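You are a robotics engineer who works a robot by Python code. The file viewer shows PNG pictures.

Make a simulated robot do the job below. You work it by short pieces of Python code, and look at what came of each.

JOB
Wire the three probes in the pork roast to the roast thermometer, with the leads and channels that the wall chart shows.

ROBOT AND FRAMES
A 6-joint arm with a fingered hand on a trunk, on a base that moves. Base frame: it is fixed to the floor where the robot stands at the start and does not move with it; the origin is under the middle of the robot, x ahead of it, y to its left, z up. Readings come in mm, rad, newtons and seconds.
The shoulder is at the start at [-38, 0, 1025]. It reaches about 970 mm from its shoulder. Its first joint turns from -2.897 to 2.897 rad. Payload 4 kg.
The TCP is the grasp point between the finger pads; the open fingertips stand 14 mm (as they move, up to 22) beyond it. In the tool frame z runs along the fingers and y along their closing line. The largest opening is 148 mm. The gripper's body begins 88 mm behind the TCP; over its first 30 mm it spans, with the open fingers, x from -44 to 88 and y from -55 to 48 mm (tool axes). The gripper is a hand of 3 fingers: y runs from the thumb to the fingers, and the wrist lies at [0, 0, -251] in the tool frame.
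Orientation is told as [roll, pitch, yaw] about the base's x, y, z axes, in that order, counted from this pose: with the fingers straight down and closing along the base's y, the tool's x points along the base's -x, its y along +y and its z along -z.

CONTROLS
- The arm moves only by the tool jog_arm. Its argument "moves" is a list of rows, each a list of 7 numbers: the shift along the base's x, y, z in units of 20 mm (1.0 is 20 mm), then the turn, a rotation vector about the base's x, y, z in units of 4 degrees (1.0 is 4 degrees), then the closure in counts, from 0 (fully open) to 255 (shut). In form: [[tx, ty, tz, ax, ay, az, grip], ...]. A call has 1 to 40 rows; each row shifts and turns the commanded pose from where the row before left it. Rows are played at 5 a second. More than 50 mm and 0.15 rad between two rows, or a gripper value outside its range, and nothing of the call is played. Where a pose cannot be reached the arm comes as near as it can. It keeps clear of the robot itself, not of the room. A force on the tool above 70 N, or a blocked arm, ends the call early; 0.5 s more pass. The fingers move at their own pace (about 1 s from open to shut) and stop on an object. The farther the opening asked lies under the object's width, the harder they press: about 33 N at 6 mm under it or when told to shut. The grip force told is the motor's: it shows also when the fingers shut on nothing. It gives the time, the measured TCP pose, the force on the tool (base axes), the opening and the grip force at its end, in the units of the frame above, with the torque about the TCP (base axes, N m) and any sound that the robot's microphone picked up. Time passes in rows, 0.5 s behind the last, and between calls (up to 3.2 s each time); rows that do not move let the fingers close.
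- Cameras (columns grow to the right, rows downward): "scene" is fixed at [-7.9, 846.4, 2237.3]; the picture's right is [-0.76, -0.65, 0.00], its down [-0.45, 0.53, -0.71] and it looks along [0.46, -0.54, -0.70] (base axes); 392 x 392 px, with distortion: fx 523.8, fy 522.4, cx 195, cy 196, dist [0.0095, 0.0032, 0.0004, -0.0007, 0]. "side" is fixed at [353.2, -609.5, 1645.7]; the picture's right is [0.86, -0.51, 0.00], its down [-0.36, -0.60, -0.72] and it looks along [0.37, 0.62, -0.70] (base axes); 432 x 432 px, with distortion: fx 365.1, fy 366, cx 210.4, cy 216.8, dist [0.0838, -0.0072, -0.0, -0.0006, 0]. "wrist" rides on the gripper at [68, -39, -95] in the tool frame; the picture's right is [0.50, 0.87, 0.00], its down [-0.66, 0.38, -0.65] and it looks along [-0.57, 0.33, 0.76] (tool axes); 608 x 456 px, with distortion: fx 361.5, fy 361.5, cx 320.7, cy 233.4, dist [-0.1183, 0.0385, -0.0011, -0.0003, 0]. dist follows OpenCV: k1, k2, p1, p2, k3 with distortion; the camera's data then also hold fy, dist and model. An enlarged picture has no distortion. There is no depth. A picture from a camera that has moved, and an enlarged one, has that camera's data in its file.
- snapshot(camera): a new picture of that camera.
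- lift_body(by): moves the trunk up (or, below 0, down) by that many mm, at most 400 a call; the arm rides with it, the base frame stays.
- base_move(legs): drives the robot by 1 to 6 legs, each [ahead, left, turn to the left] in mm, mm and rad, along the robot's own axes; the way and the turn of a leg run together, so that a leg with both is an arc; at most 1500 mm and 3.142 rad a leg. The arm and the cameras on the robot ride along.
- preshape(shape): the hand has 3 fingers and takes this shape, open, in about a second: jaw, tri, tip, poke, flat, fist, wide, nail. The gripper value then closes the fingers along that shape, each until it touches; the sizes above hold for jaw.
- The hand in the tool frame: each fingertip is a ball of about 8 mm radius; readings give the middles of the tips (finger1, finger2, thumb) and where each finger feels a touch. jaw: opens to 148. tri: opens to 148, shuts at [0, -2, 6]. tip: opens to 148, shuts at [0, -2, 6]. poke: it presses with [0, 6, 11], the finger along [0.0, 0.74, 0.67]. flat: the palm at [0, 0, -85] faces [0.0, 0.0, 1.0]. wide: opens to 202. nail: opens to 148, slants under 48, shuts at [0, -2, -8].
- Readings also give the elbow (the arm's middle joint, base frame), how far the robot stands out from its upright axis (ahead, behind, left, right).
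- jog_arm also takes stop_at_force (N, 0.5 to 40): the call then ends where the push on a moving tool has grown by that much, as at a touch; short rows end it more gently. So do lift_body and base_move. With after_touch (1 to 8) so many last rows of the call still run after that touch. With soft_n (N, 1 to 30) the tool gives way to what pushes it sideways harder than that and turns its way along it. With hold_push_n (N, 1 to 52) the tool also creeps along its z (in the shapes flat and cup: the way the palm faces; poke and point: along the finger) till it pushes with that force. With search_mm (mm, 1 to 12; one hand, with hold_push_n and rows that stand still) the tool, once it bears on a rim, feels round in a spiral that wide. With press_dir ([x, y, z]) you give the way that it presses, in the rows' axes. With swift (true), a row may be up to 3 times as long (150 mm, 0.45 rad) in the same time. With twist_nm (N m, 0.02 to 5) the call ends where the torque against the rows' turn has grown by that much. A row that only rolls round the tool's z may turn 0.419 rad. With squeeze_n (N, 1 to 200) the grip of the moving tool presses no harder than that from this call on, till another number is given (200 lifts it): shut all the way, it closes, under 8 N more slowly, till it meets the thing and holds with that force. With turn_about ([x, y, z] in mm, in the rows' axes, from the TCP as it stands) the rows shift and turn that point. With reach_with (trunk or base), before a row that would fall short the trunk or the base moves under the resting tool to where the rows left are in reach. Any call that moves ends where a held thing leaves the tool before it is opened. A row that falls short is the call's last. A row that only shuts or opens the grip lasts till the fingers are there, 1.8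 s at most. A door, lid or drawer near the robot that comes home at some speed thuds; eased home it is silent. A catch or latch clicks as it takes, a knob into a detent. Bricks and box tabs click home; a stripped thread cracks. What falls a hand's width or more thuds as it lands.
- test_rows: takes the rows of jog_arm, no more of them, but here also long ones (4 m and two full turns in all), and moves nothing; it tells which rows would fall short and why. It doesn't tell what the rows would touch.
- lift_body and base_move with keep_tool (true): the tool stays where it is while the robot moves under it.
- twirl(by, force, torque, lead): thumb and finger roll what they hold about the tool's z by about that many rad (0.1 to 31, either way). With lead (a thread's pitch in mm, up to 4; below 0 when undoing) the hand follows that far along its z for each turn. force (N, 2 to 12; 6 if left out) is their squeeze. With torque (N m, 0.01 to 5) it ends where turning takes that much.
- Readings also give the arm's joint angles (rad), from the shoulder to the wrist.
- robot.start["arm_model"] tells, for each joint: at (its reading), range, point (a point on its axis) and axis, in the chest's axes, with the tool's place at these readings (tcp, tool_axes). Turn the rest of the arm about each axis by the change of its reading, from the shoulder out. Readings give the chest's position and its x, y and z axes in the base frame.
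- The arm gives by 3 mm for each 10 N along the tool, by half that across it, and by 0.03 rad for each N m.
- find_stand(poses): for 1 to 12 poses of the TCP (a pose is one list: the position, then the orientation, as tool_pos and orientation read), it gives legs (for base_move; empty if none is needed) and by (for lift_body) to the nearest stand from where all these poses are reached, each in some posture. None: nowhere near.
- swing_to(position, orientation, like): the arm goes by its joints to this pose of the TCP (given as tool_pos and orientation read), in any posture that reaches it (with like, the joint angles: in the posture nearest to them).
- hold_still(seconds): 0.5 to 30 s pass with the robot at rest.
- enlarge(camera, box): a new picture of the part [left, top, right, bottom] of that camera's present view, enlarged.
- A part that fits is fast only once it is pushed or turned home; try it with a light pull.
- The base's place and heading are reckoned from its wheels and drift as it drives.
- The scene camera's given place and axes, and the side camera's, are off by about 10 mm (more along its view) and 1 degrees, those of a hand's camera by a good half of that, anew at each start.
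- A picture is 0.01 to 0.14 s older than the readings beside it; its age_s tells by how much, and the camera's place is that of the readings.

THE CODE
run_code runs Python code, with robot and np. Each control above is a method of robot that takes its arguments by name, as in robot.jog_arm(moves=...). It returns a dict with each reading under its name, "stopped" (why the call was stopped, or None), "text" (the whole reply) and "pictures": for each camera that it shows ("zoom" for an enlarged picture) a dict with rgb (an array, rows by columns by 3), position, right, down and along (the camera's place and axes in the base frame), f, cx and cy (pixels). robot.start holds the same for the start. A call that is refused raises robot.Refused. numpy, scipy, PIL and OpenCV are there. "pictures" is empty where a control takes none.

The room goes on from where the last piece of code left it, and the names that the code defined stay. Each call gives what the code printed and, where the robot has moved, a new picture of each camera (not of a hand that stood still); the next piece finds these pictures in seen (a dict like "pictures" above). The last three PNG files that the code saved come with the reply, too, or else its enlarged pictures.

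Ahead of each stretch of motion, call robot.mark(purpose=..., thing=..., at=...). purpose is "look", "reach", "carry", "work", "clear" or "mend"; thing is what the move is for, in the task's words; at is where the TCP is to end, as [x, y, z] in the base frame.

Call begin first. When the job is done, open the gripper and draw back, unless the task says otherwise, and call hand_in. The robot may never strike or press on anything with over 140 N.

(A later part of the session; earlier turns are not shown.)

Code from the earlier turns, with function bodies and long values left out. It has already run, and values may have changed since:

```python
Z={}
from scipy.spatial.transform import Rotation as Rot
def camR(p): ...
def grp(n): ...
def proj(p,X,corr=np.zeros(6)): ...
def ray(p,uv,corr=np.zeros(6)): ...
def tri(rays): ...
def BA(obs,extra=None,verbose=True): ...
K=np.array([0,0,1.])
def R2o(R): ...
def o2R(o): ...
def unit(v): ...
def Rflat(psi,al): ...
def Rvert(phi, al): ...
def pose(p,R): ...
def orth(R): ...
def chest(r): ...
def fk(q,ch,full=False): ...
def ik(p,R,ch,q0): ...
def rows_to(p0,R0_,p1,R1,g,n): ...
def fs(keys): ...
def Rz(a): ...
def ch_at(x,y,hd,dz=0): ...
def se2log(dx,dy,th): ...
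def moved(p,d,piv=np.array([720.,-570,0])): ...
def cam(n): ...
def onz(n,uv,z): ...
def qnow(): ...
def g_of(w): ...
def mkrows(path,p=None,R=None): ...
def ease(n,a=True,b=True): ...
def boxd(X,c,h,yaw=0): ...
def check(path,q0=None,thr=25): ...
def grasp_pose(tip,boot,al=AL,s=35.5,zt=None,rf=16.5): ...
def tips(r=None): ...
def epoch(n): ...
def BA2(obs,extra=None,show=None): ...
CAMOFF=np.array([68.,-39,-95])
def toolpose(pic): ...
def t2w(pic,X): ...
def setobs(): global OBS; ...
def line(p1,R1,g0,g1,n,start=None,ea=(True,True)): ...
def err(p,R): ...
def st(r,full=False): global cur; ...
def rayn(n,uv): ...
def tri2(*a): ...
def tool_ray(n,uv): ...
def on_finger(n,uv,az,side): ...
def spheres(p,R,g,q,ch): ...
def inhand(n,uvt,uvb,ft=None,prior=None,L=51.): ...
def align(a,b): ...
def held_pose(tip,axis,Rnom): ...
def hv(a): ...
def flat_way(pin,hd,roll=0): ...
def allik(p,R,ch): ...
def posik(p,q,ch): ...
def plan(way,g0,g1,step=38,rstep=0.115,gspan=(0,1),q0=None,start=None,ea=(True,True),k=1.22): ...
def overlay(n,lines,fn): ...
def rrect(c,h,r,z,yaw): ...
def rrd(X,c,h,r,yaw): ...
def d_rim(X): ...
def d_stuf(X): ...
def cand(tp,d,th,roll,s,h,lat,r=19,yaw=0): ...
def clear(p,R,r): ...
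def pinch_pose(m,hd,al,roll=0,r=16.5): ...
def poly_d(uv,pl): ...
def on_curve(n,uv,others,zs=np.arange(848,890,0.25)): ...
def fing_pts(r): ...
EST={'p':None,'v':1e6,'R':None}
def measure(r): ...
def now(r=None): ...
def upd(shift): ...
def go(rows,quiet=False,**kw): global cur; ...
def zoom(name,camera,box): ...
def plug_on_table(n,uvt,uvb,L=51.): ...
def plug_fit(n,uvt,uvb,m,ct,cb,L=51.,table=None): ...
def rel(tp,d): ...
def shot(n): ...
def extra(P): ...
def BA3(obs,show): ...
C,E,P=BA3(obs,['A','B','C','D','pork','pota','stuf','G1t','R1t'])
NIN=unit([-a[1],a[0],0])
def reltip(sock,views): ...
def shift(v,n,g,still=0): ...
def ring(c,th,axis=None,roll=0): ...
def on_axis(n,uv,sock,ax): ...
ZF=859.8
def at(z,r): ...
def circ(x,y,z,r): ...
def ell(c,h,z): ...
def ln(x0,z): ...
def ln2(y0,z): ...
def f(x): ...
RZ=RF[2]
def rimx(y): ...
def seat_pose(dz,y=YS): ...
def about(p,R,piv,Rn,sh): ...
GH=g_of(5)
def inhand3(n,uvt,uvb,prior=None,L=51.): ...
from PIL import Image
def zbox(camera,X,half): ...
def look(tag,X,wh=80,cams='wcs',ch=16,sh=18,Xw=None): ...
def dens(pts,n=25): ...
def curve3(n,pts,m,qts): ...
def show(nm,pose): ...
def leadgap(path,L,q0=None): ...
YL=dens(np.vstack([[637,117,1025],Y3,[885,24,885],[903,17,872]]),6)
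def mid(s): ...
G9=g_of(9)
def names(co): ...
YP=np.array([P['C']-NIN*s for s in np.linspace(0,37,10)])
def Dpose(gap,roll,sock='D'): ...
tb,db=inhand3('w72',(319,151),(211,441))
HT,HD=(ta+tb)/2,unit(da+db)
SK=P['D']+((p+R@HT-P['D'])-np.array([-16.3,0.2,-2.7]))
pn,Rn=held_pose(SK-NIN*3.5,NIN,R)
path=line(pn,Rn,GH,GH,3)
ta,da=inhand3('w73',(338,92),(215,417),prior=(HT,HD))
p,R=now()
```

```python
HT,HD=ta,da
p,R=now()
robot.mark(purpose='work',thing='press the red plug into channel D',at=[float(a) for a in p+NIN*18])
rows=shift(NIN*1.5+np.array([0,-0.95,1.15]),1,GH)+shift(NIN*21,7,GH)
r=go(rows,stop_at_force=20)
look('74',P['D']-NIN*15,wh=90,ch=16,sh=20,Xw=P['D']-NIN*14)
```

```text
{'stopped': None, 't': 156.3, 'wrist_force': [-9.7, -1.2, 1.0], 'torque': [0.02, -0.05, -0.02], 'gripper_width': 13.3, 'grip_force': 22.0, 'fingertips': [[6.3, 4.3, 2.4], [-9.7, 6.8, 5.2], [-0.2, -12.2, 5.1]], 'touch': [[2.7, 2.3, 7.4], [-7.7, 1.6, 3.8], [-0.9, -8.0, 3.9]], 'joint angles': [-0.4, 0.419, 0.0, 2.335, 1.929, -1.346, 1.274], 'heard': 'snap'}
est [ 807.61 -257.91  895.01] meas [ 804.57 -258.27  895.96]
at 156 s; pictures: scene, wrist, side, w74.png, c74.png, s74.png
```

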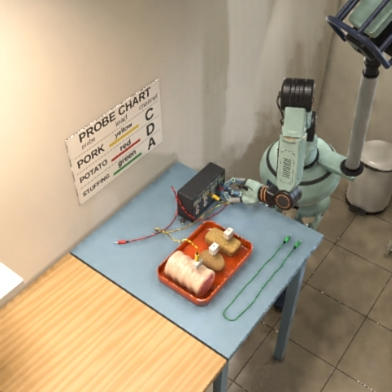

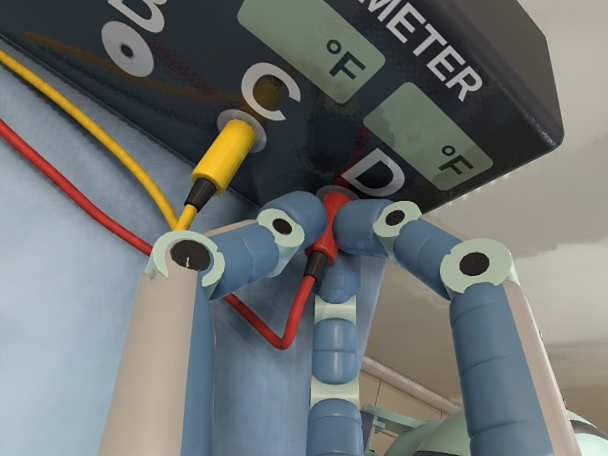

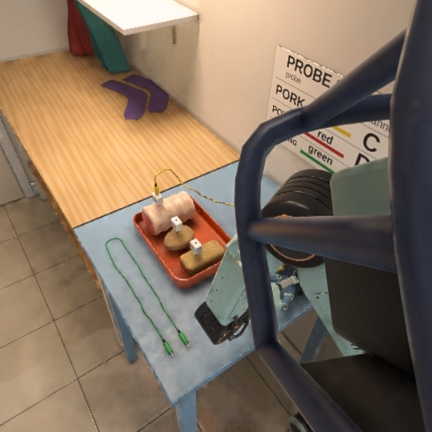

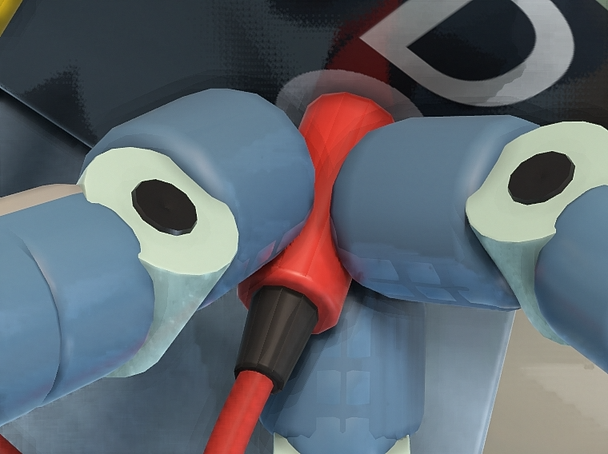

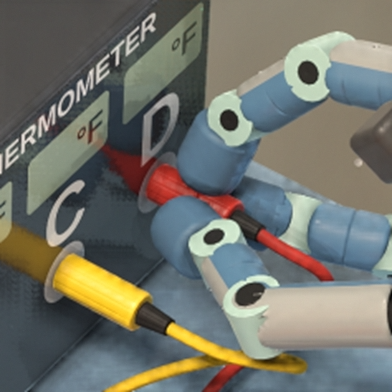

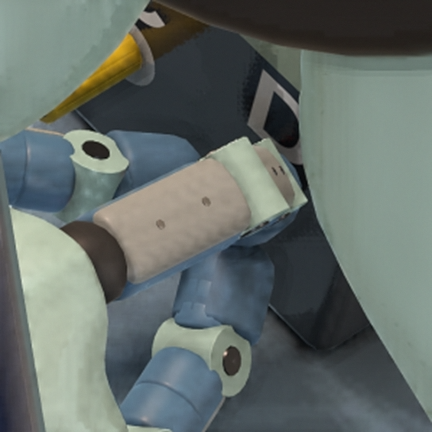

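```python
p,R=now()
robot.mark(purpose='work',thing='light pull on the red plug in channel D',at=[float(a) for a in p-NIN*6])
r=go(shift(-NIN*6.0,2,GH,still=2))
zoom('c75','scene',[105,165,235,295]);Image.fromarray(Z['c75']['rgb']).resize((784,784),Image.BICUBIC).save('c75.png')
zoom('c76','scene',[108,215,158,265]);Image.fromarray(Z['c76']['rgb']).resize((784,784),Image.BICUBIC).save('c76.png')
zoom('c77','scene',[148,185,218,255]);Image.fromarray(Z['c77']['rgb']).resize((784,784),Image.BICUBIC).save('c77.png')
```

```text
{'stopped': None, 't': 157.6, 'wrist_force': [0.9, -1.6, 0.1], 'mean force': [0.54, -1.06, -0.35], 'torque': [0.0, 0.01, -0.03], 'gripper_width': 13.1, 'grip_force': 15.9, 'fingertips': [[6.9, 3.7, 3.0], [-9.7, 6.8, 5.2], [-0.4, -12.3, 5.6]], 'touch': [[2.5, 1.5, 5.8], [-7.0, 3.2, 4.2], [-0.9, -7.8, 4.4]], 'joint angles': [-0.405, 0.422, 0.0, 2.33, 1.936, -1.349, 1.272]}
est [ 801.77 -258.03  894.99] meas [ 802.29 -257.79  894.93]
at 158 s; pictures: scene, wrist, side, c75.png, c76.png, c77.png
```

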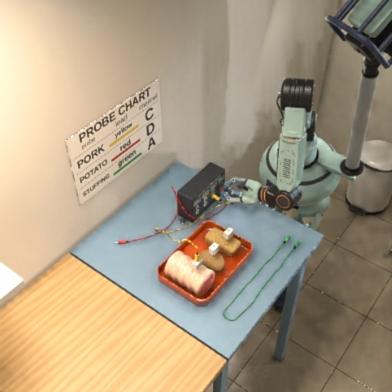

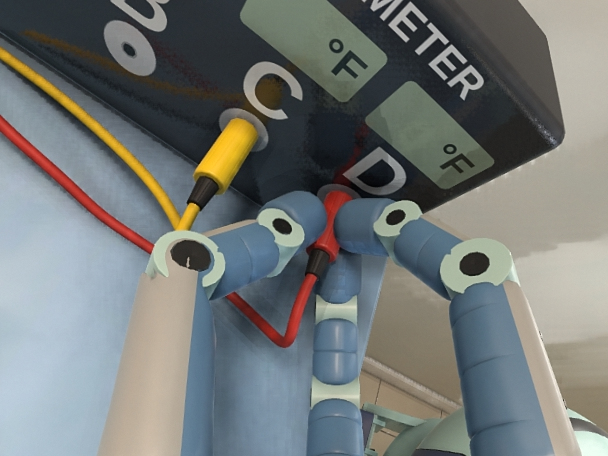

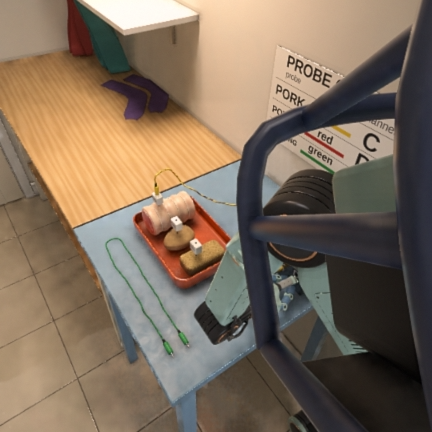

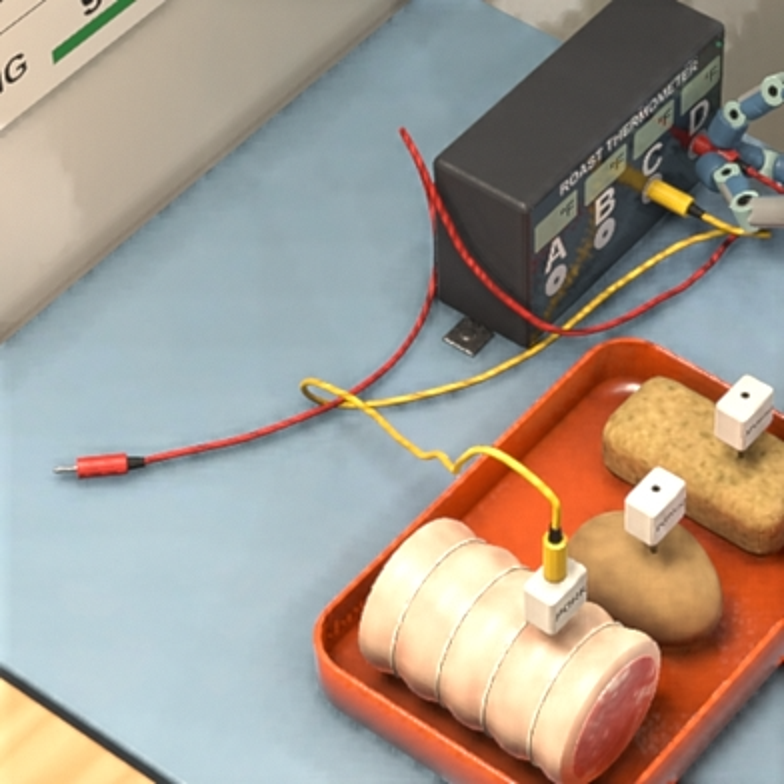

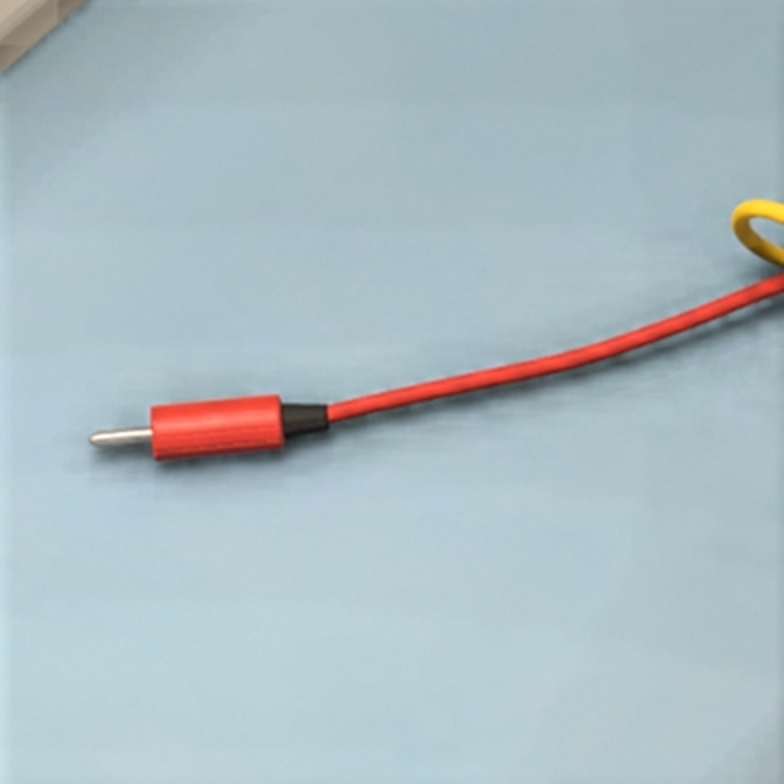

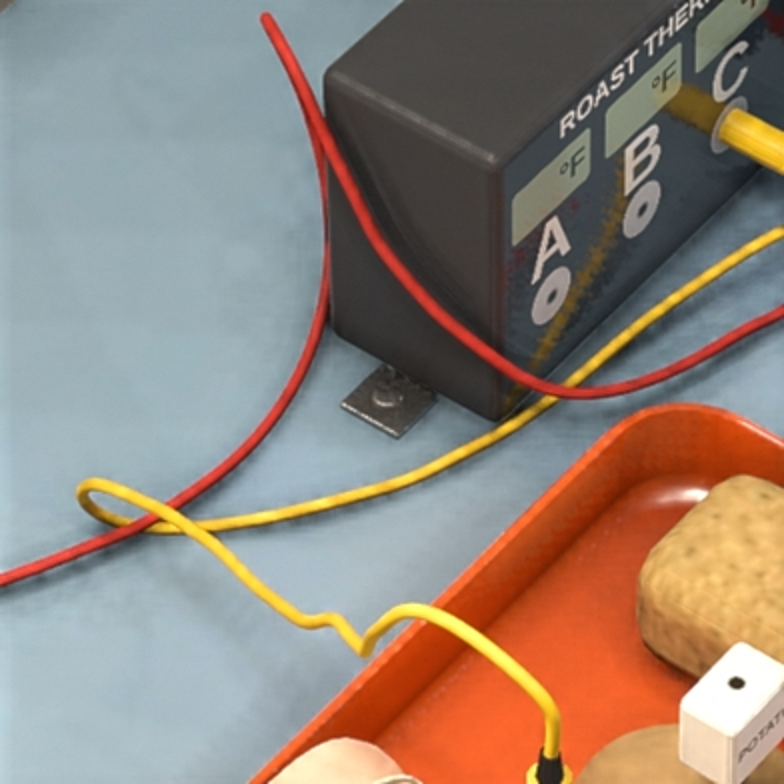

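```python
r=go(shift(-NIN*1.8,1,GH,still=2))
R1t,R1b=onz('c76',(45,220),857),onz('c76',(329/2,415/2),857)
dR=unit(R1t-R1b);hdR=np.degrees(np.arctan2(dR[1],dR[0]));mR=R1t-dR*33.8+np.array([0.4,0.6,0]);print(R1t,R1b,hdR,mR)
p,R=now()
pg,Rg=pinch_pose([mR[0],mR[1],ZF],hdR,55,roll=2,r=21)
pre=pg+K*24-hv(hdR)*8
G24=g_of(24)
p_rel=p+NIN*1.5
upD=p+np.array([-16,-10,48])
path=plan([(np.array([790,-200,1010]),None),(np.array([850,-40,1030]),None),(np.array([915,80,960]),None),(pre,Rg,-1)],G24,G24,step=40,rstep=0.125,start=(upD,R))
check(path,thr=40);leadgap(path,YL)
print([ (a.round(0).tolist(),B[:,2].round(2).tolist()) for a,B,g in path[::3]])
pl,_=pinch_pose([mR[0],mR[1],ZF-3],hdR,55,roll=2,r=18);leadgap([(pl,Rg,g_of(20))],YL,q0=np.array([0.2,0.7,1.48,1.43,-0.46,0.09]))
```

```text
{'stopped': None, 't': 158.7, 'wrist_force': [7.1, -0.6, 0.7], 'mean force': [5.69, 0.05, 0.14], 'torque': [0.01, -0.05, -0.03], 'gripper_width': 12.6, 'grip_force': 22.1, 'fingertips': [[6.9, 3.7, 3.0], [-8.9, 7.5, 5.4], [-0.2, -12.5, 4.7]], 'touch': [[3.2, 2.4, 7.0], [-6.3, 3.3, 3.3], [-1.3, -7.6, 3.9]], 'joint angles': [-0.407, 0.424, 0.0, 2.328, 1.937, -1.353, 1.272]}
est [ 800.37 -258.07  894.97] meas [ 801.91 -258.01  894.89]
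[967.72 159.21 857.  ] [932.21 121.37 857.  ] 46.81628493009472 [944.99 135.16 857.  ]
[[-0.48  0.29  2.34  2.02 -1.43  1.17]
 [-0.38  0.02  2.26  1.93 -1.25  0.94]
 [-0.08  0.18  1.93  1.75 -0.92  0.54]
 [ 0.11  0.48  1.63  1.6  -0.62  0.18]
 [ 0.18  0.66  1.47  1.52 -0.46 -0.02]]
rows 16 ikerr 0.0 max dq [0.07 0.19 0.08 0.07 0.08 0.13] minJ6 -1.41 end q [ 0.18  0.66  1.47  1.52 -0.46 -0.02]
{('fing', 'thermo'): (18, 0), ('fing', 'table'): (23, 15), ('wrist', 'thermo'): (38, 15)}
['269f', '263f', '250f', '225f', '195f', '167f', '143f', '123f', '106f', '85f', '68f', '58f', '44p', '29p', '20p', '15p']
[([784.0, -261.0, 953.0], [0.91, 0.14, -0.39]), ([792.0, -186.0, 1014.0], [0.79, 0.32, -0.52]), ([832.0, -79.0, 1029.0], [0.74, 0.42, -0.53]), ([881.0, 20.0, 1009.0], [0.68, 0.51, -0.52]), ([924.0, 98.0, 942.0], [0.6, 0.58, -0.55]), ([941.0, 130.0, 896.0], [0.55, 0.61, -0.57])]
['-2p']
at 159 s; pictures: scene, wrist, side
```

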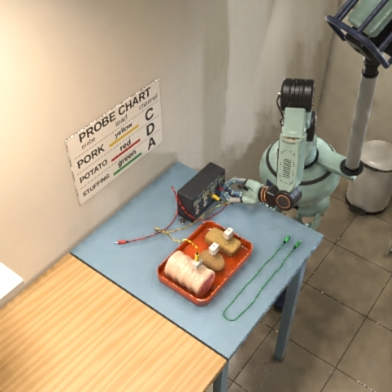

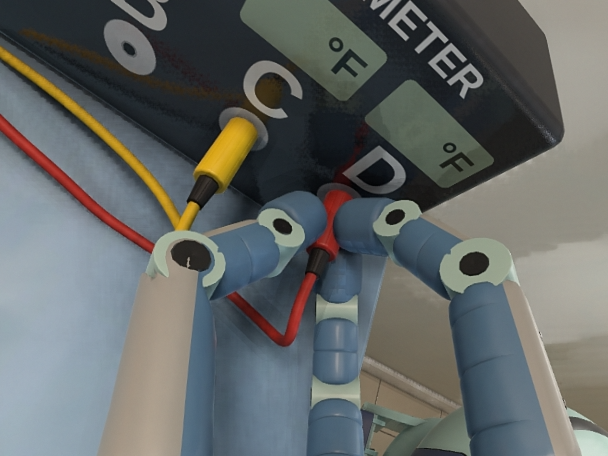

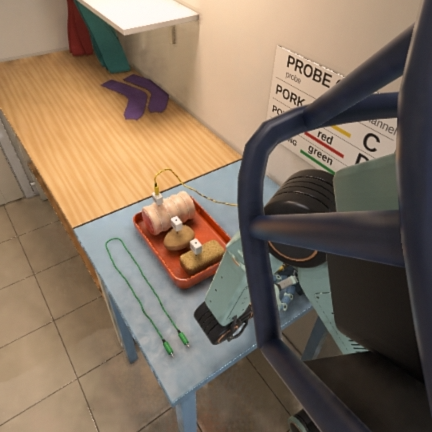

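```python
p,R=now()
robot.mark(purpose='clear',thing='red plug in channel D',at=[float(a) for a in upD])
G27=g_of(27)
path=[(p_rel,R,g_of(22)),(p_rel,R,G27)]+line(upD,R,G27,g_of(34),4,start=(p_rel,R))
leadgap(path,YP)
r=go(mkrows(path),squeeze_n=6)
look('78',P['D']-NIN*15+K*8,wh=130,ch=22,cams='wc')
```

```text
['8f', '6f', '13f', '27f', '41f', '48f']
{'stopped': None, 't': 160.8, 'wrist_force': [0.1, -0.4, 0.4], 'torque': [0.02, 0.01, -0.01], 'gripper_width': 33.5, 'grip_force': 0.0, 'fingertips': [[21.1, 12.1, 6.0], [-22.3, 11.9, 5.8], [-0.4, -25.3, 6.0]], 'joint angles': [-0.475, 0.288, 0.0, 2.339, 2.018, -1.426, 1.166]}
est [ 784.5  -268.12  942.8 ] meas [ 784.99 -268.34  942.14]
at 161 s; pictures: scene, wrist, side, w78.png, c78.png
```

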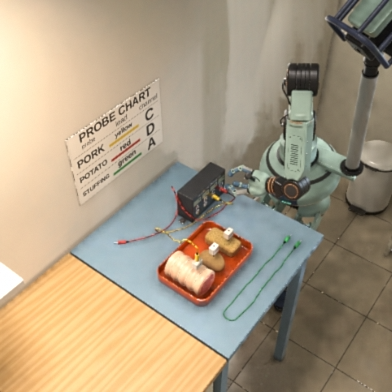

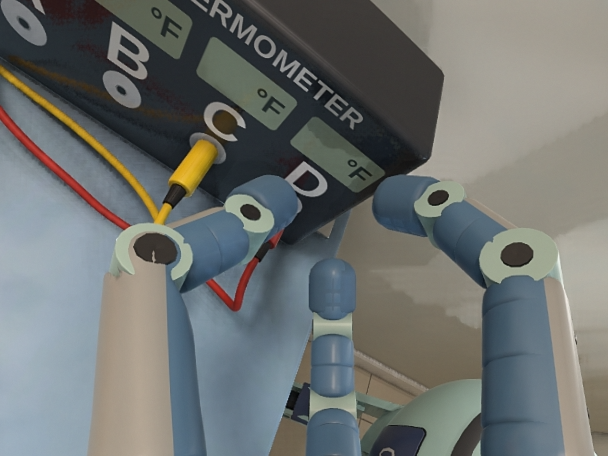

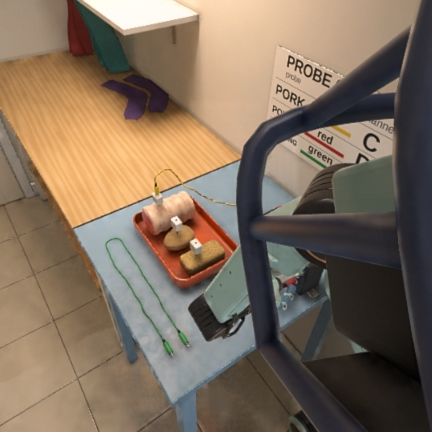

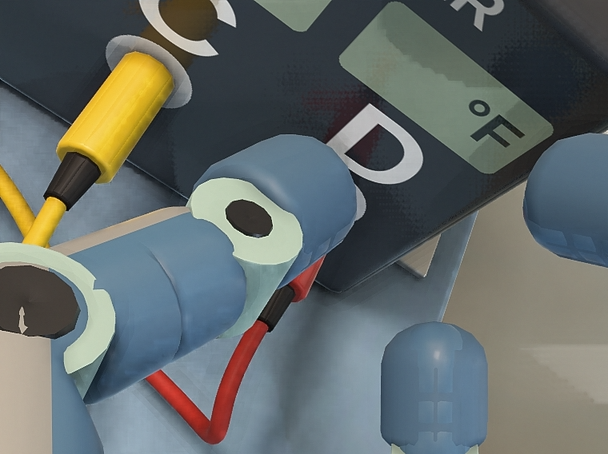

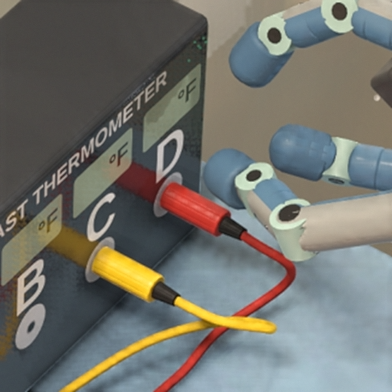

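```python
path=plan([(np.array([786,-205,1010]),None),(np.array([845,-50,1032]),None),(np.array([915,80,965]),None),(pre,Rg,-1)],g_of(34),G24,gspan=(0.4,0.8),step=38,rstep=0.12)
check(path,thr=40);leadgap(path,YL)
rows=mkrows(path)
tt=robot.test_rows(moves=rows)['text'];print(tt)
if tt.startswith('every row'):
    robot.mark(purpose='reach',thing='second red plug, for the potato probe',at=[float(a) for a in pg])
    r=go(rows)
    look('79',mR,wh=130,cams='wc',ch=22)
    for c in 'wc': print(c,proj(cam(c+'79'),np.array([R1t,R1b]),C[grp(c)]).round(0).tolist())
```

```text
[[-0.47  0.29  2.34  2.02 -1.43  1.17]
 [-0.39  0.01  2.28  1.93 -1.25  0.95]
 [-0.1   0.16  1.95  1.76 -0.93  0.56]
 [ 0.11  0.47  1.63  1.61 -0.62  0.18]
 [ 0.19  0.66  1.46  1.52 -0.45 -0.02]]
rows 17 ikerr 0.0 max dq [0.07 0.1  0.07 0.04 0.08 0.1 ] minJ6 -1.43 end q [ 0.19  0.66  1.46  1.52 -0.45 -0.02]
{('fing', 'thermo'): (16, 0), ('fing', 'table'): (23, 16), ('wrist', 'thermo'): (38, 16)}
['269f', '264f', '252f', '230f', '202f', '176f', '152f', '132f', '114f', '97f', '79f', '67f', '57f', '43p', '29p', '20p', '15p']
every row is in reach
fingertips at the last pose, as now bent (base frame): [[953.0, 143.0, 912.0], [954.0, 114.0, 881.0], [923.0, 143.0, 883.0]]
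{'stopped': None, 't': 164.7, 'wrist_force': [0.1, 0.4, -0.9], 'torque': [0.01, 0.01, 0.02], 'gripper_width': 23.3, 'grip_force': 0.1, 'fingertips': [[17.7, 10.4, 5.9], [-17.6, 9.8, 6.3], [0.6, -19.7, 6.3]], 'joint angles': [0.185, 0.665, 0.0, 1.464, 1.508, -0.459, -0.01]}
est [940.84 130.55 894.5 ] meas [941.01 131.02 893.59]
w [[394.0, 116.0], [258.0, 300.0]]
c [[113.0, 205.0], [249.0, 191.0]]
at 165 s; pictures: scene, wrist, side, w79.png, c79.png
```

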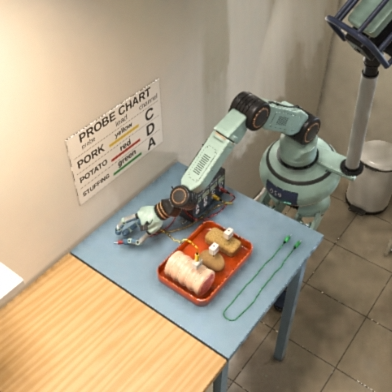

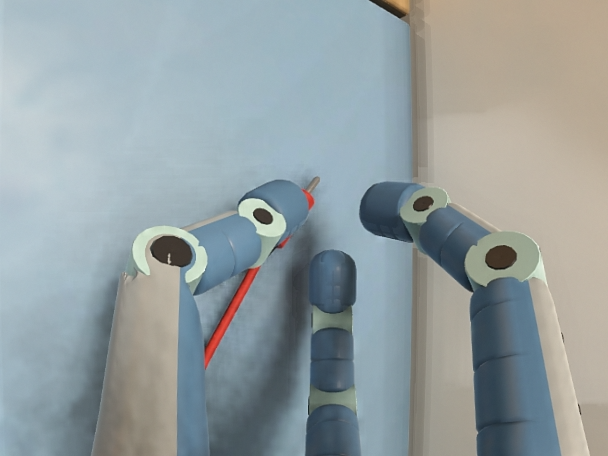

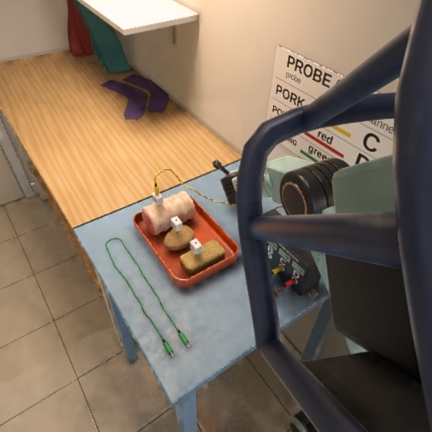

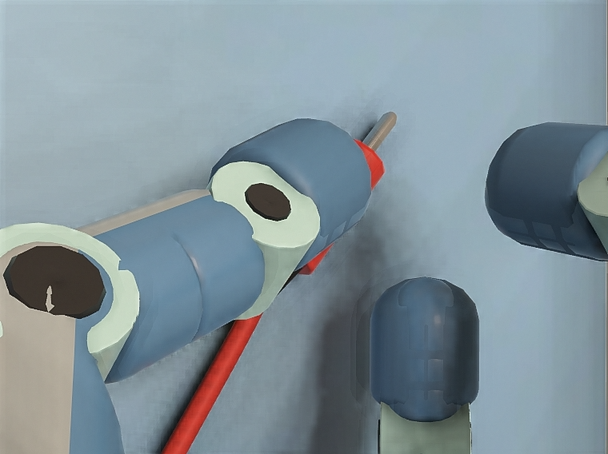

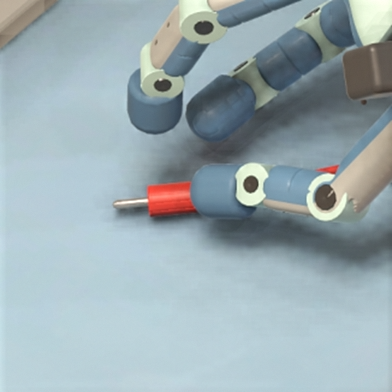

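```python
pg,Rg=pinch_pose([mR[0],mR[1],ZF-2.6],hdR,55,roll=2,r=18)
path=line(pg+K*8,Rg,G24,g_of(20),2,ea=(True,False))+line(pg,Rg,g_of(20),g_of(20),2,start=(pg+K*8,Rg),ea=(False,True))
r=go(mkrows(path),stop_at_force=8)
look('80',mR,wh=100,cams='wc',ch=18)
for c in 'wc': print(c,proj(cam(c+'80'),np.array([R1t,R1b]),C[grp(c)]).round(0).tolist())
rel(R1t,dR)
```

```text
{'stopped': None, 't': 166.2, 'wrist_force': [0.8, 0.0, 0.8], 'torque': [0.0, 0.01, -0.01], 'gripper_width': 18.9, 'grip_force': 0.1, 'fingertips': [[14.6, 9.3, 5.9], [-14.9, 9.3, 5.1], [-0.3, -16.2, 6.4]], 'touch': [None, [-21.5, 8.0, 10.7], [-5.5, -19.2, 14.9]], 'joint angles': [0.19, 0.719, 0.0, 1.435, 1.47, -0.452, 0.035]}
est [945.19 134.57 868.4 ] meas [944.8  133.77 869.01]
w [[426.0, 60.0], [232.0, 346.0]]
c [[95.0, 208.0], [261.0, 190.0]]
f1 s 20.3 left -1.5 up 22.9
f2 s 35.8 left -15.3 up 1.9
th s 34.6 left 14.0 up 2.2
at 166 s; pictures: scene, wrist, side, w80.png, c80.png
```

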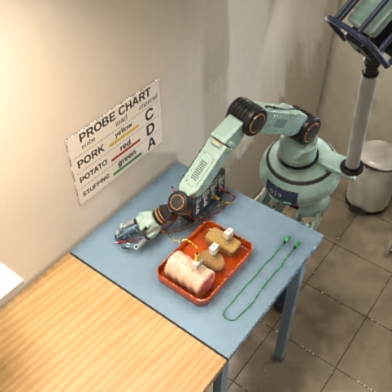

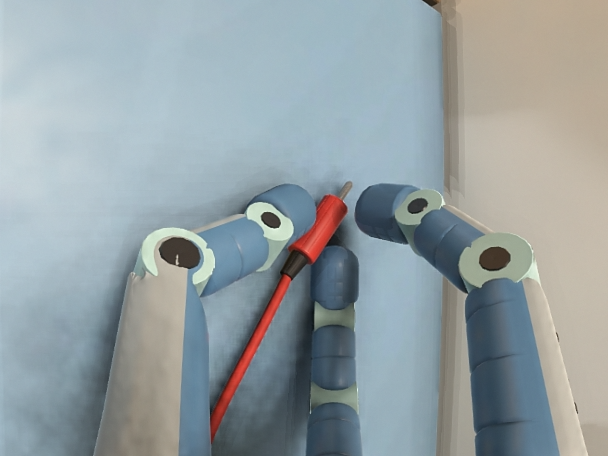

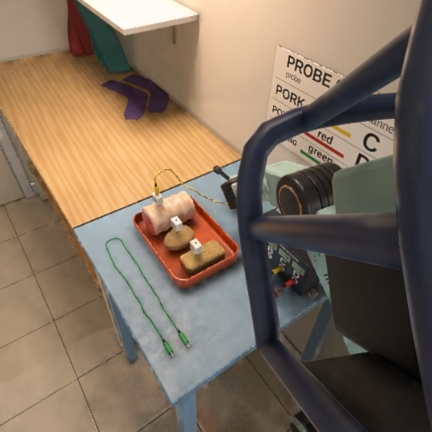

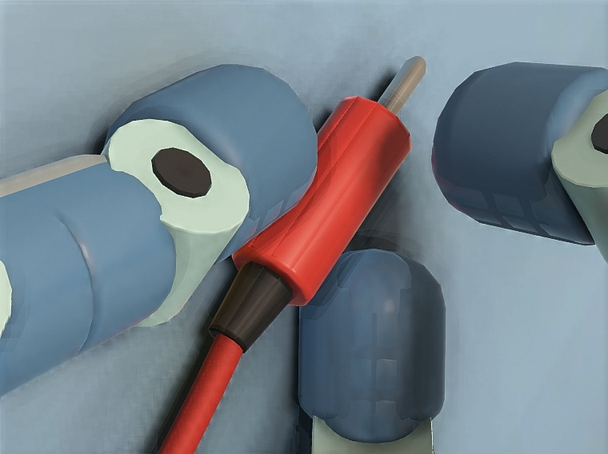

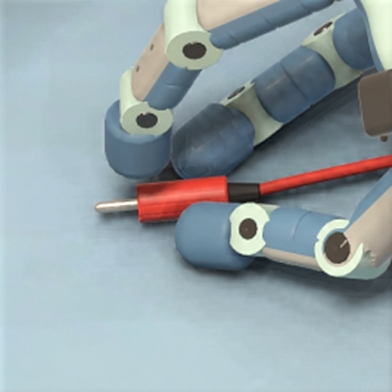

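```python
lf=np.cross(K,dR)*1.1+dR*0.6
rows=[[lf[0]/20,lf[1]/20,-0.6/20,0,0,0,g_of(20)]]+[[0,0,-dz/20,0,0,0,g_of(w)] for dz,w in ((1.8,16.5),(1.4,12),(0.3,12),(0,12),(0,12))]
r=go(rows,squeeze_n=6)
rel(R1t,dR)
if r['gripper_width']>13.5 and r['grip_force']>4:
    robot.mark(purpose='carry',thing='second red plug to the tray rim, to settle it into a three-finger grip',at=[float(rimx(35)),35.,900.])
    r=go(shift([0,0,15],3,g_of(12)),squeeze_n=6)
look('81',mR+K*13,wh=100,cams='wc',ch=18)
```

```text
{'stopped': None, 't': 167.5, 'wrist_force': [-0.2, 0.5, 3.7], 'mean force': [0.0, 0.56, 2.82], 'torque': [0.03, 0.04, 0.02], 'gripper_width': 16.7, 'grip_force': 6.2, 'fingertips': [[7.7, 4.3, 2.4], [-10.9, 7.5, 4.2], [0.2, -13.4, 4.4]], 'touch': [None, [-8.7, 2.9, 4.9], [-4.2, -11.4, 9.0]], 'joint angles': [0.19, 0.726, 0.0, 1.431, 1.461, -0.452, 0.045]}
est [944.81 135.61 864.7 ] meas [944.82 135.25 865.68]
f1 s 26.1 left 0.6 up 14.7
f2 s 33.1 left -10.9 up 1.4
th s 33.3 left 12.7 up 1.5
{'stopped': None, 't': 168.6, 'wrist_force': [-0.3, 0.7, 1.1], 'torque': [-0.01, -0.01, 0.01], 'gripper_width': 13.7, 'grip_force': 3.1, 'fingertips': [[7.8, 5.6, 3.4], [-11.7, 6.5, 4.3], [-0.5, -13.7, 5.9]], 'touch': [None, [-10.8, 1.2, 6.0], [-4.5, -10.1, 7.2]], 'joint angles': [0.192, 0.703, 0.0, 1.429, 1.513, -0.449, -0.014]}
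est [945.08 135.67 879.59] meas [945.92 135.87 879.23]
at 169 s; pictures: scene, wrist, side, w81.png, c81.png
```

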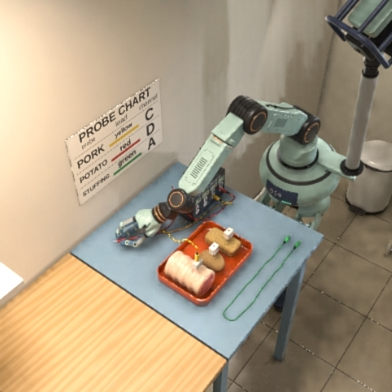

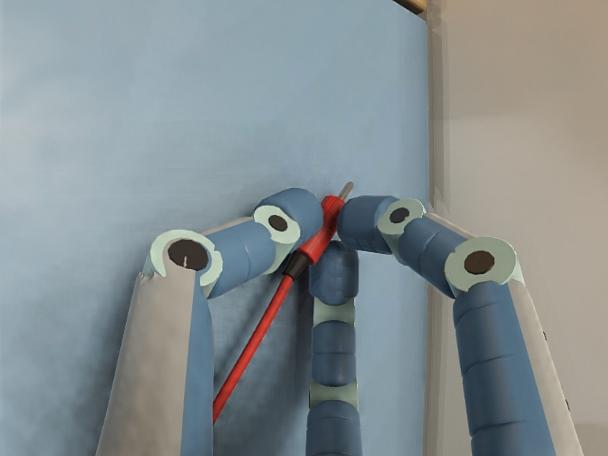

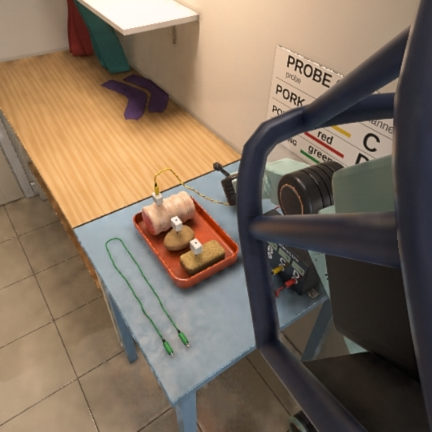

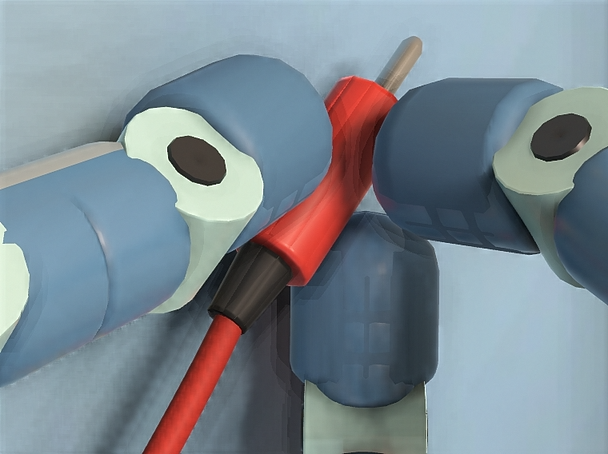

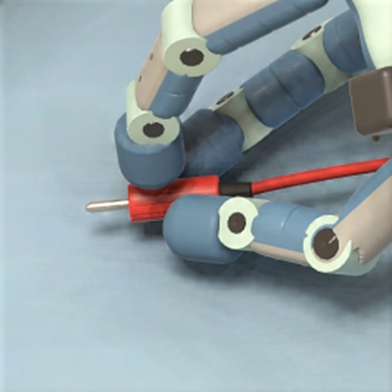

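```python
HT,HD=inhand('w81',(418,39),(228,323))
tp_,bp_,dd_=plug_fit('w81',(418,39),(228,323),'c81',(86,207),(252,188));rel(tp_,dd_)
YS=35
ps,Rs=seat_pose(8,YS);print(ps)
p,R=now()
way=[(np.array([930,122,912]),mid(.08)),(np.array([880,82,950]),mid(.36)),(np.array([828,42,964]),mid(.68)),(np.array([787,23,948]),mid(.92)),(np.array([770,26,926]),Rs),(ps,Rs)]
path=plan(way,G9,G9,step=17,rstep=0.06)
check(path,thr=30);leadgap(path,YL)
print([round(float(min(np.linalg.norm(YL-(a+B@(HT-HD*s)),axis=1).min() for s in (0,15,30,45)))) for a,B,g in path])
rows=mkrows(path);print(robot.test_rows(moves=rows)['text'])
```

```text
inhand res [ 0.01 -0.22 -0.92] L 51.004230718302836
tip [ 8.71  4.52 33.5 ] axis [0.52 0.28 0.81] virtual tip [-0.44 -9.8  33.5 ] virtual axis [-0.02 -0.58  0.81] pinch from tip [24.6, 33.7, 32.2]
tip [967.78 160.31 867.6 ] boot [933.52 122.29 866.93] heading 48.0 pitch 0.8 res [ 0.5  0.5 -0.2 -0.4  0.3  0.3  0.5  0. ]
f1 s 25.2 left -1.1 up 18.1
f2 s 34.5 left -10.9 up 3.9
th s 32.8 left 12.2 up 3.5
[766.7   35.07 914.48]
[[ 0.19  0.7   1.43  1.52 -0.45 -0.02]
 [ 0.19  0.6   1.53  1.47 -0.41 -0.02]
 [ 0.18  0.4   1.78  1.05 -0.29  0.27]
 [ 0.18  0.26  1.98  0.24 -0.24  0.91]
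 [ 0.18  0.25  2.07 -0.27 -0.32  1.29]
 [ 0.16  0.29  2.07 -0.33 -0.38  1.3 ]
 [ 0.15  0.33  2.05 -0.29 -0.39  1.27]]
rows 21 ikerr 0.0 max dq [0.01 0.04 0.05 0.2  0.03 0.16] minJ6 -0.45 end q [ 0.15  0.33  2.05 -0.29 -0.39  1.27]
{('fing', 'thermo'): (17, 16), ('fing', 'table'): (15, 0), ('fing', 'tray'): (8, 20), ('fing', 'food'): (17, 19), ('fing', 'potato'): (16, 20), ('palm', 'thermo'): (8, 18)}
['10p', '14p', '20p', '28p', '35p', '35f', '29f', '22f', '19f', '23f', '23f', '25f', '24f', '23f', '25f', '25f', '21f', '20f', '21f', '20f', '17f']
[113, 109, 102, 94, 84, 75, 65, 56, 48, 43, 40, 39, 36, 29, 18, 9, 14, 24, 32, 37, 40]
every row is in reach
fingertips at the last pose, as now bent (base frame): [[766.0, 44.0, 920.0], [778.0, 35.0, 906.0], [754.0, 35.0, 906.0]]
at 169 s; pictures: scene, wrist, side
```

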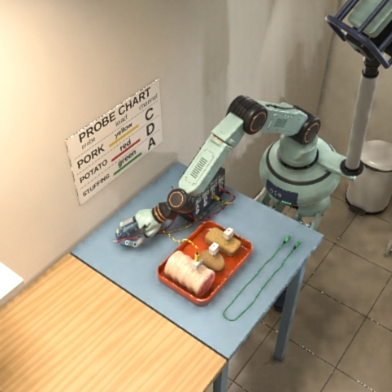

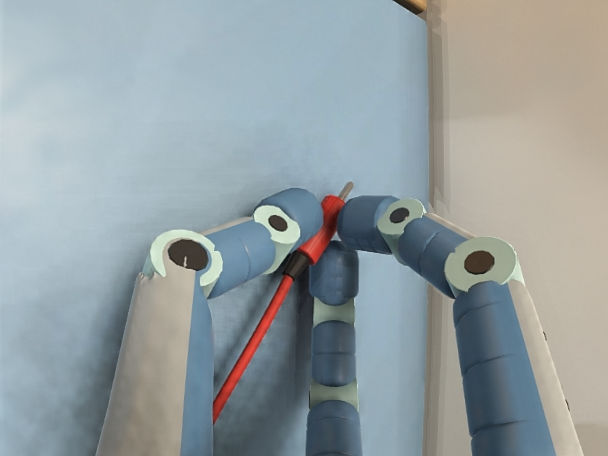

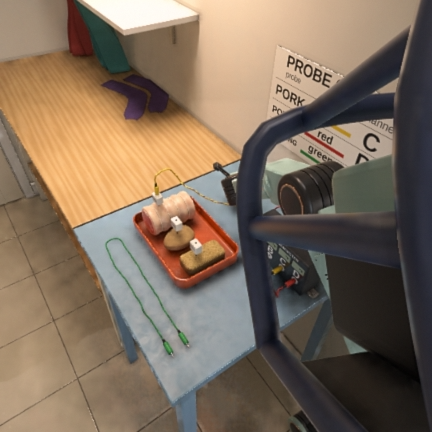

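```python
r=go(rows,squeeze_n=12)
look('82',np.array([rimx(YS),YS+8,900]),wh=100,ch=30,sh=34)
p,R=now()
for c in 'wcs': print(c,proj(cam(c+'82'),np.array([p+R@HT,p+R@(HT-51*HD),[rimx(70),70,RZ],[rimx(0),0,RZ]]),C[grp(c)]).round(0).tolist())
```

```text
{'stopped': None, 't': 173.1, 'wrist_force': [-0.4, -0.1, 0.5], 'torque': [0.0, 0.03, 0.03], 'gripper_width': 11.2, 'grip_force': 5.2, 'fingertips': [[4.8, 2.8, 3.5], [-10.2, 7.7, 4.8], [-0.2, -12.9, 5.0]], 'touch': [None, [-8.3, 2.1, 6.4], [-5.0, -7.5, 6.0]], 'joint angles': [0.154, 0.332, 0.0, 2.053, -0.29, -0.394, 1.269]}
est [766.91  34.99 914.67] meas [767.28  34.84 914.99]
w [[406.0, 103.0], [216.0, 388.0], [342.0, 95.0], [74.0, 475.0]]
c [[162.0, 222.0], [225.0, 161.0], [160.0, 243.0], [246.0, 159.0]]
s [[188.0, 181.0], [250.0, 246.0], [185.0, 201.0], [270.0, 290.0]]
at 173 s; pictures: scene, wrist, side, w82.png, c82.png, s82.png
```

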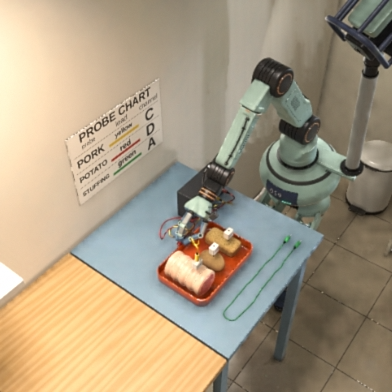

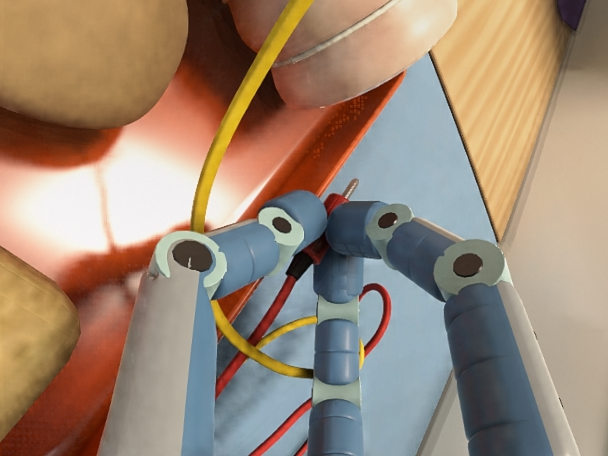

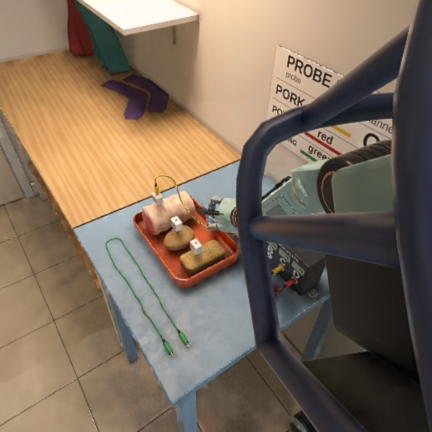

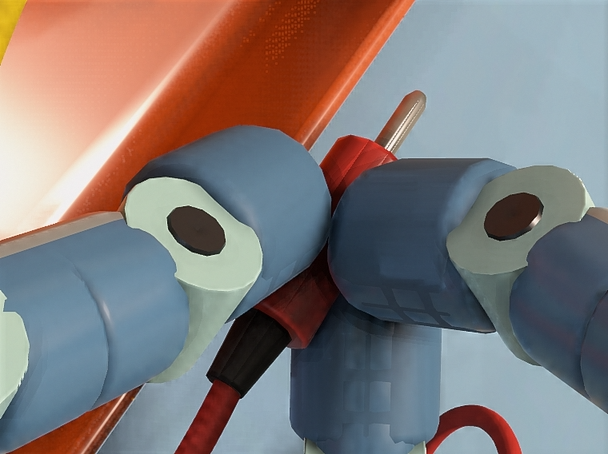

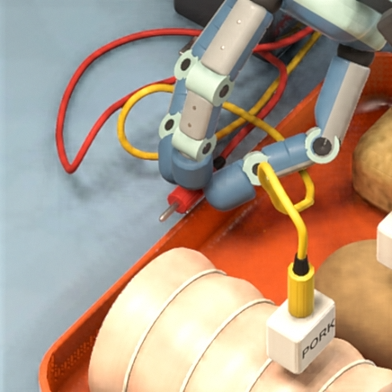

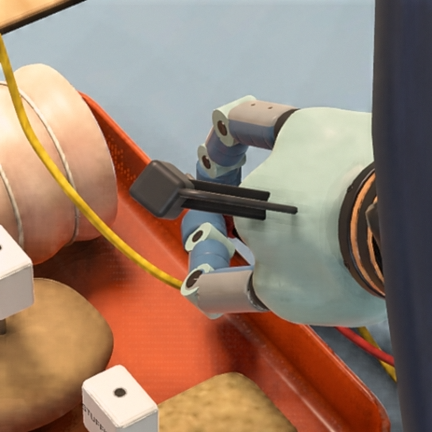

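```python
ta,da=inhand('w82',(421,93),(226,388),prior=(HT,HD))
tb,db=inhand('w82',(421,93),(226,388))
p,R=now()
for t_,d_ in((ta,da),(tb,db)):
    x_=p+R@t_;b_=x_-51*R@d_;print(x_,R@d_,x_[0]-rimx(x_[1]),b_[0]-rimx(b_[1]))
tp_,bp_,dd_=plug_fit('w82',(421,93),(226,388),'c82',(161,220),(224,159));rel(tp_,dd_);print(tp_[0]-rimx(tp_[1]),bp_[0]-rimx(bp_[1]))
print([onz('w82',uv,RZ).round(1) for uv in ((415,0),(308,148),(140,388),(100,454))],[round(rimx(y_),1) for y_ in (0,30,70,90)])
print([onz('w68',uv,RZ).round(1) for uv in ((406,0),(325,125),(145,385),(100,454))])
```

```text
inhand res [ 1.53  0.01 -1.11] L 51.76347428520715
tip [11.42  5.34 33.22] axis [0.55 0.26 0.79] virtual tip [ -1.08 -12.56  33.22] virtual axis [-0.05 -0.61  0.79] pinch from tip [27.8, 33.8, 33.6]
inhand res [ 0.01 -0.25 -1.06] L 51.00268885479977
tip [11.88  4.96 32.28] axis [0.58 0.25 0.77] virtual tip [ -1.65 -12.77  32.28] virtual axis [-0.07 -0.63  0.77] pinch from tip [26.9, 33.4, 32.7]
[765.44  69.3  905.58] [-0.06  1.    0.04] -0.44578880651874897 1.0713166207565337
[764.88  68.66 906.3 ] [-0.08  0.99  0.06] -1.0203572778816579 1.6387832771688409
tip [764.13  67.78 907.27] boot [766.58  16.71 906.21] heading 92.7 pitch 1.2 res [ 0.3  0.6  0.1 -0.4 -0.2  0.6 -0.2  0. ]
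f1 s 27.0 left -1.4 up 11.6
f2 s 32.6 left -13.0 up 2.4
th s 32.7 left 9.8 up 0.9
-1.7987750229114 -0.8744856945500032
[array([766.2,  93.5, 888.9]), array([766.7,  59.1, 888.9]), array([768.2,  14.3, 888.9]), array([769.3,   4.2, 888.9])] [np.float64(768.0), np.float64(767.1), np.float64(765.9), np.float64(765.3)]
[array([766.9,  92.3, 888.9]), array([768.3,  64.4, 888.9]), array([769.1,  14.9, 888.9]), array([769.7,   3.9, 888.9])]
at 173 s; pictures: none, as the robot has not moved
```

```python
HT,HD=(ta+tb)/2,unit(da+db)
pa,Ra_=seat_pose(-0.3,YS);pa=pa+np.array([-0.3,0,0]);p,R=now();print(pa-p,Rot.from_matrix(Ra_@R.T).as_rotvec())
r=go(mkrows(line(pa,Ra_,G9,G9,3)),stop_at_force=6)
print(r['wrist_force'])
r=go(shift([0,0,0],1,G9)+shift([0,0,898.3-now()[0][2]],3,G9,still=1),squeeze_n=1.5,stop_at_force=10)
look('83',np.array([rimx(YS),YS+8,895]),wh=100,ch=22,cams='wc')
```

```text
[-0.91 -0.57 -9.71] [-0.05  0.   -0.04]
{'stopped': None, 't': 174.2, 'wrist_force': [-0.9, -0.3, 3.4], 'torque': [0.01, 0.04, 0.01], 'gripper_width': 10.3, 'grip_force': 8.3, 'fingertips': [[4.8, 2.8, 3.5], [-9.5, 10.0, 5.1], [0.4, -12.3, 5.1]], 'touch': [[1.6, 1.8, 10.0], [-8.1, 3.9, 5.5], [-2.6, -8.7, 6.0]], 'joint angles': [0.131, 0.34, 0.0, 2.032, -0.178, -0.328, 1.201]}
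est [765.9   34.21 905.37] meas [765.63  33.69 906.42]
[-0.9, -0.3, 3.4]
{'stopped': None, 't': 175.7, 'wrist_force': [-0.3, -1.7, 11.1], 'torque': [0.04, -0.02, -0.02], 'gripper_width': 9.0, 'grip_force': 1.4, 'fingertips': [[11.2, 6.8, 6.0], [-8.0, 10.2, 5.5], [-0.8, -12.7, 6.5]], 'touch': [[9.0, 5.9, 13.9], [-6.5, 5.2, 6.8], [-2.1, -7.8, 6.7]], 'joint angles': [0.131, 0.351, 0.0, 2.035, -0.169, -0.342, 1.192]}
est [765.98  33.89 899.24] meas [766.24  32.88 902.19]
at 176 s; pictures: scene, wrist, side, w83.png, c83.png
```

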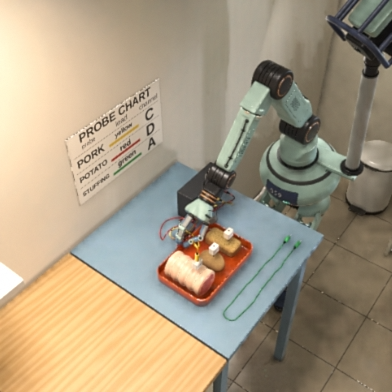

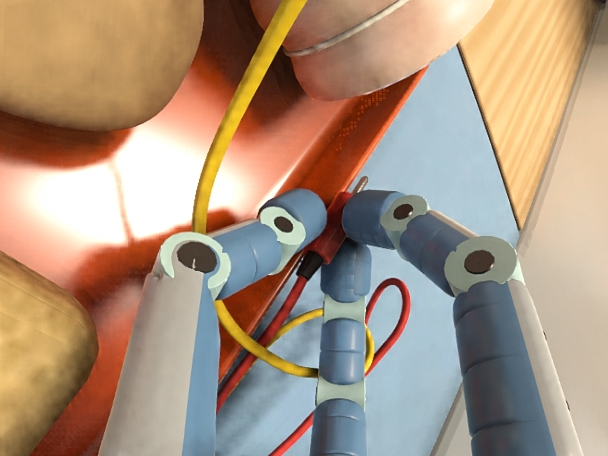

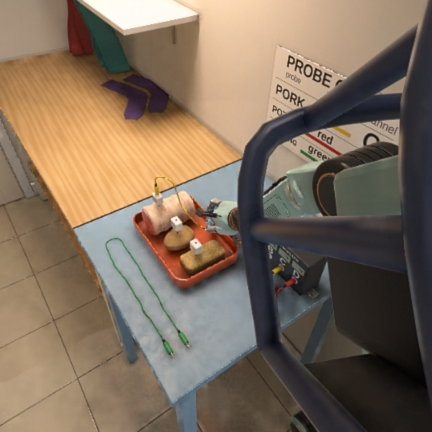

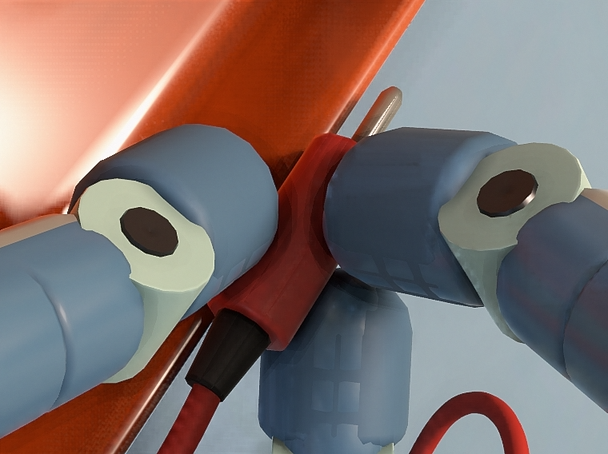

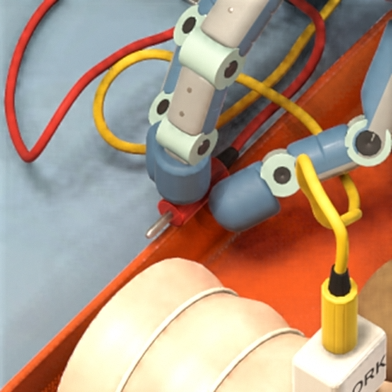

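```python
t_,d_=inhand3('w83',(397,88),(205,389))
p,R=now();print(p+R@t_,R@d_);rel(p+R@t_,R@d_)
print(Z['w83']['raw_position'],Z['w83']['position'])
pm=np.array([766.1,33.3,902.0]);EST['p'],pe_=pm,EST['p'].copy()
look('83',np.array([rimx(YS),YS+8,895]),wh=100,ch=22,cams='')
Z['w83']['position']=pm+R@CAMOFF
tp_,bp_,dd_=plug_fit('w83',(397,88),(205,389),'c83',(148,236),(232,153));rel(tp_,dd_)
EST['p']=pe_
```

```text
res [-0.05  0.21  0.05 -0.26] tip [15.83  7.05 30.75] virt axis [-0.08 -0.63  0.78] theta 39.1 s [22.0, 32.7, 33.3] dist [12.3, 12.2, 12.0]
[765.15  68.77 893.89] [-0.05  1.    0.02]
f1 s 23.7 left -0.1 up 16.0
f2 s 34.4 left -11.9 up 4.8
th s 35.1 left 11.6 up -0.0
[697.3 -15.1 990.8] [696.6  -14.84 988.57]
tip [765.48  68.4  896.39] boot [768.18  17.43 895.36] heading 93.0 pitch 1.2 res [ 0.1  0.4  0.4 -0.2 -0.3  0.4  0.1  0. ]
f1 s 23.3 left 0.3 up 13.6
f2 s 34.1 left -11.5 up 2.4
th s 34.7 left 12.1 up -2.4
at 176 s; pictures: none, as the robot has not moved
```

```python
G14=g_of(14.2)
r=go([[0,0,0,0,0,0,G14]]*3,squeeze_n=1.5)
look('84',np.array([rimx(YS),YS+8,895]),wh=100,ch=22,cams='wc')
```

```text
{'stopped': None, 't': 178.0, 'wrist_force': [0.3, 0.6, -0.1], 'mean force': [0.31, 0.53, 1.14], 'torque': [-0.04, -0.04, -0.02], 'gripper_width': 14.0, 'grip_force': 0.1, 'fingertips': [[13.2, 6.8, 6.6], [-14.2, 6.6, 6.9], [0.0, -14.9, 7.0]], 'touch': [None, [-10.4, 2.2, 4.8], [-3.6, -7.9, 6.1]], 'joint angles': [0.133, 0.346, 0.0, 2.035, -0.175, -0.339, 1.196]}
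est [766.11  34.01 900.24] meas [766.57  34.44 903.91]
at 178 s; pictures: scene, wrist, side, w84.png, c84.png
```

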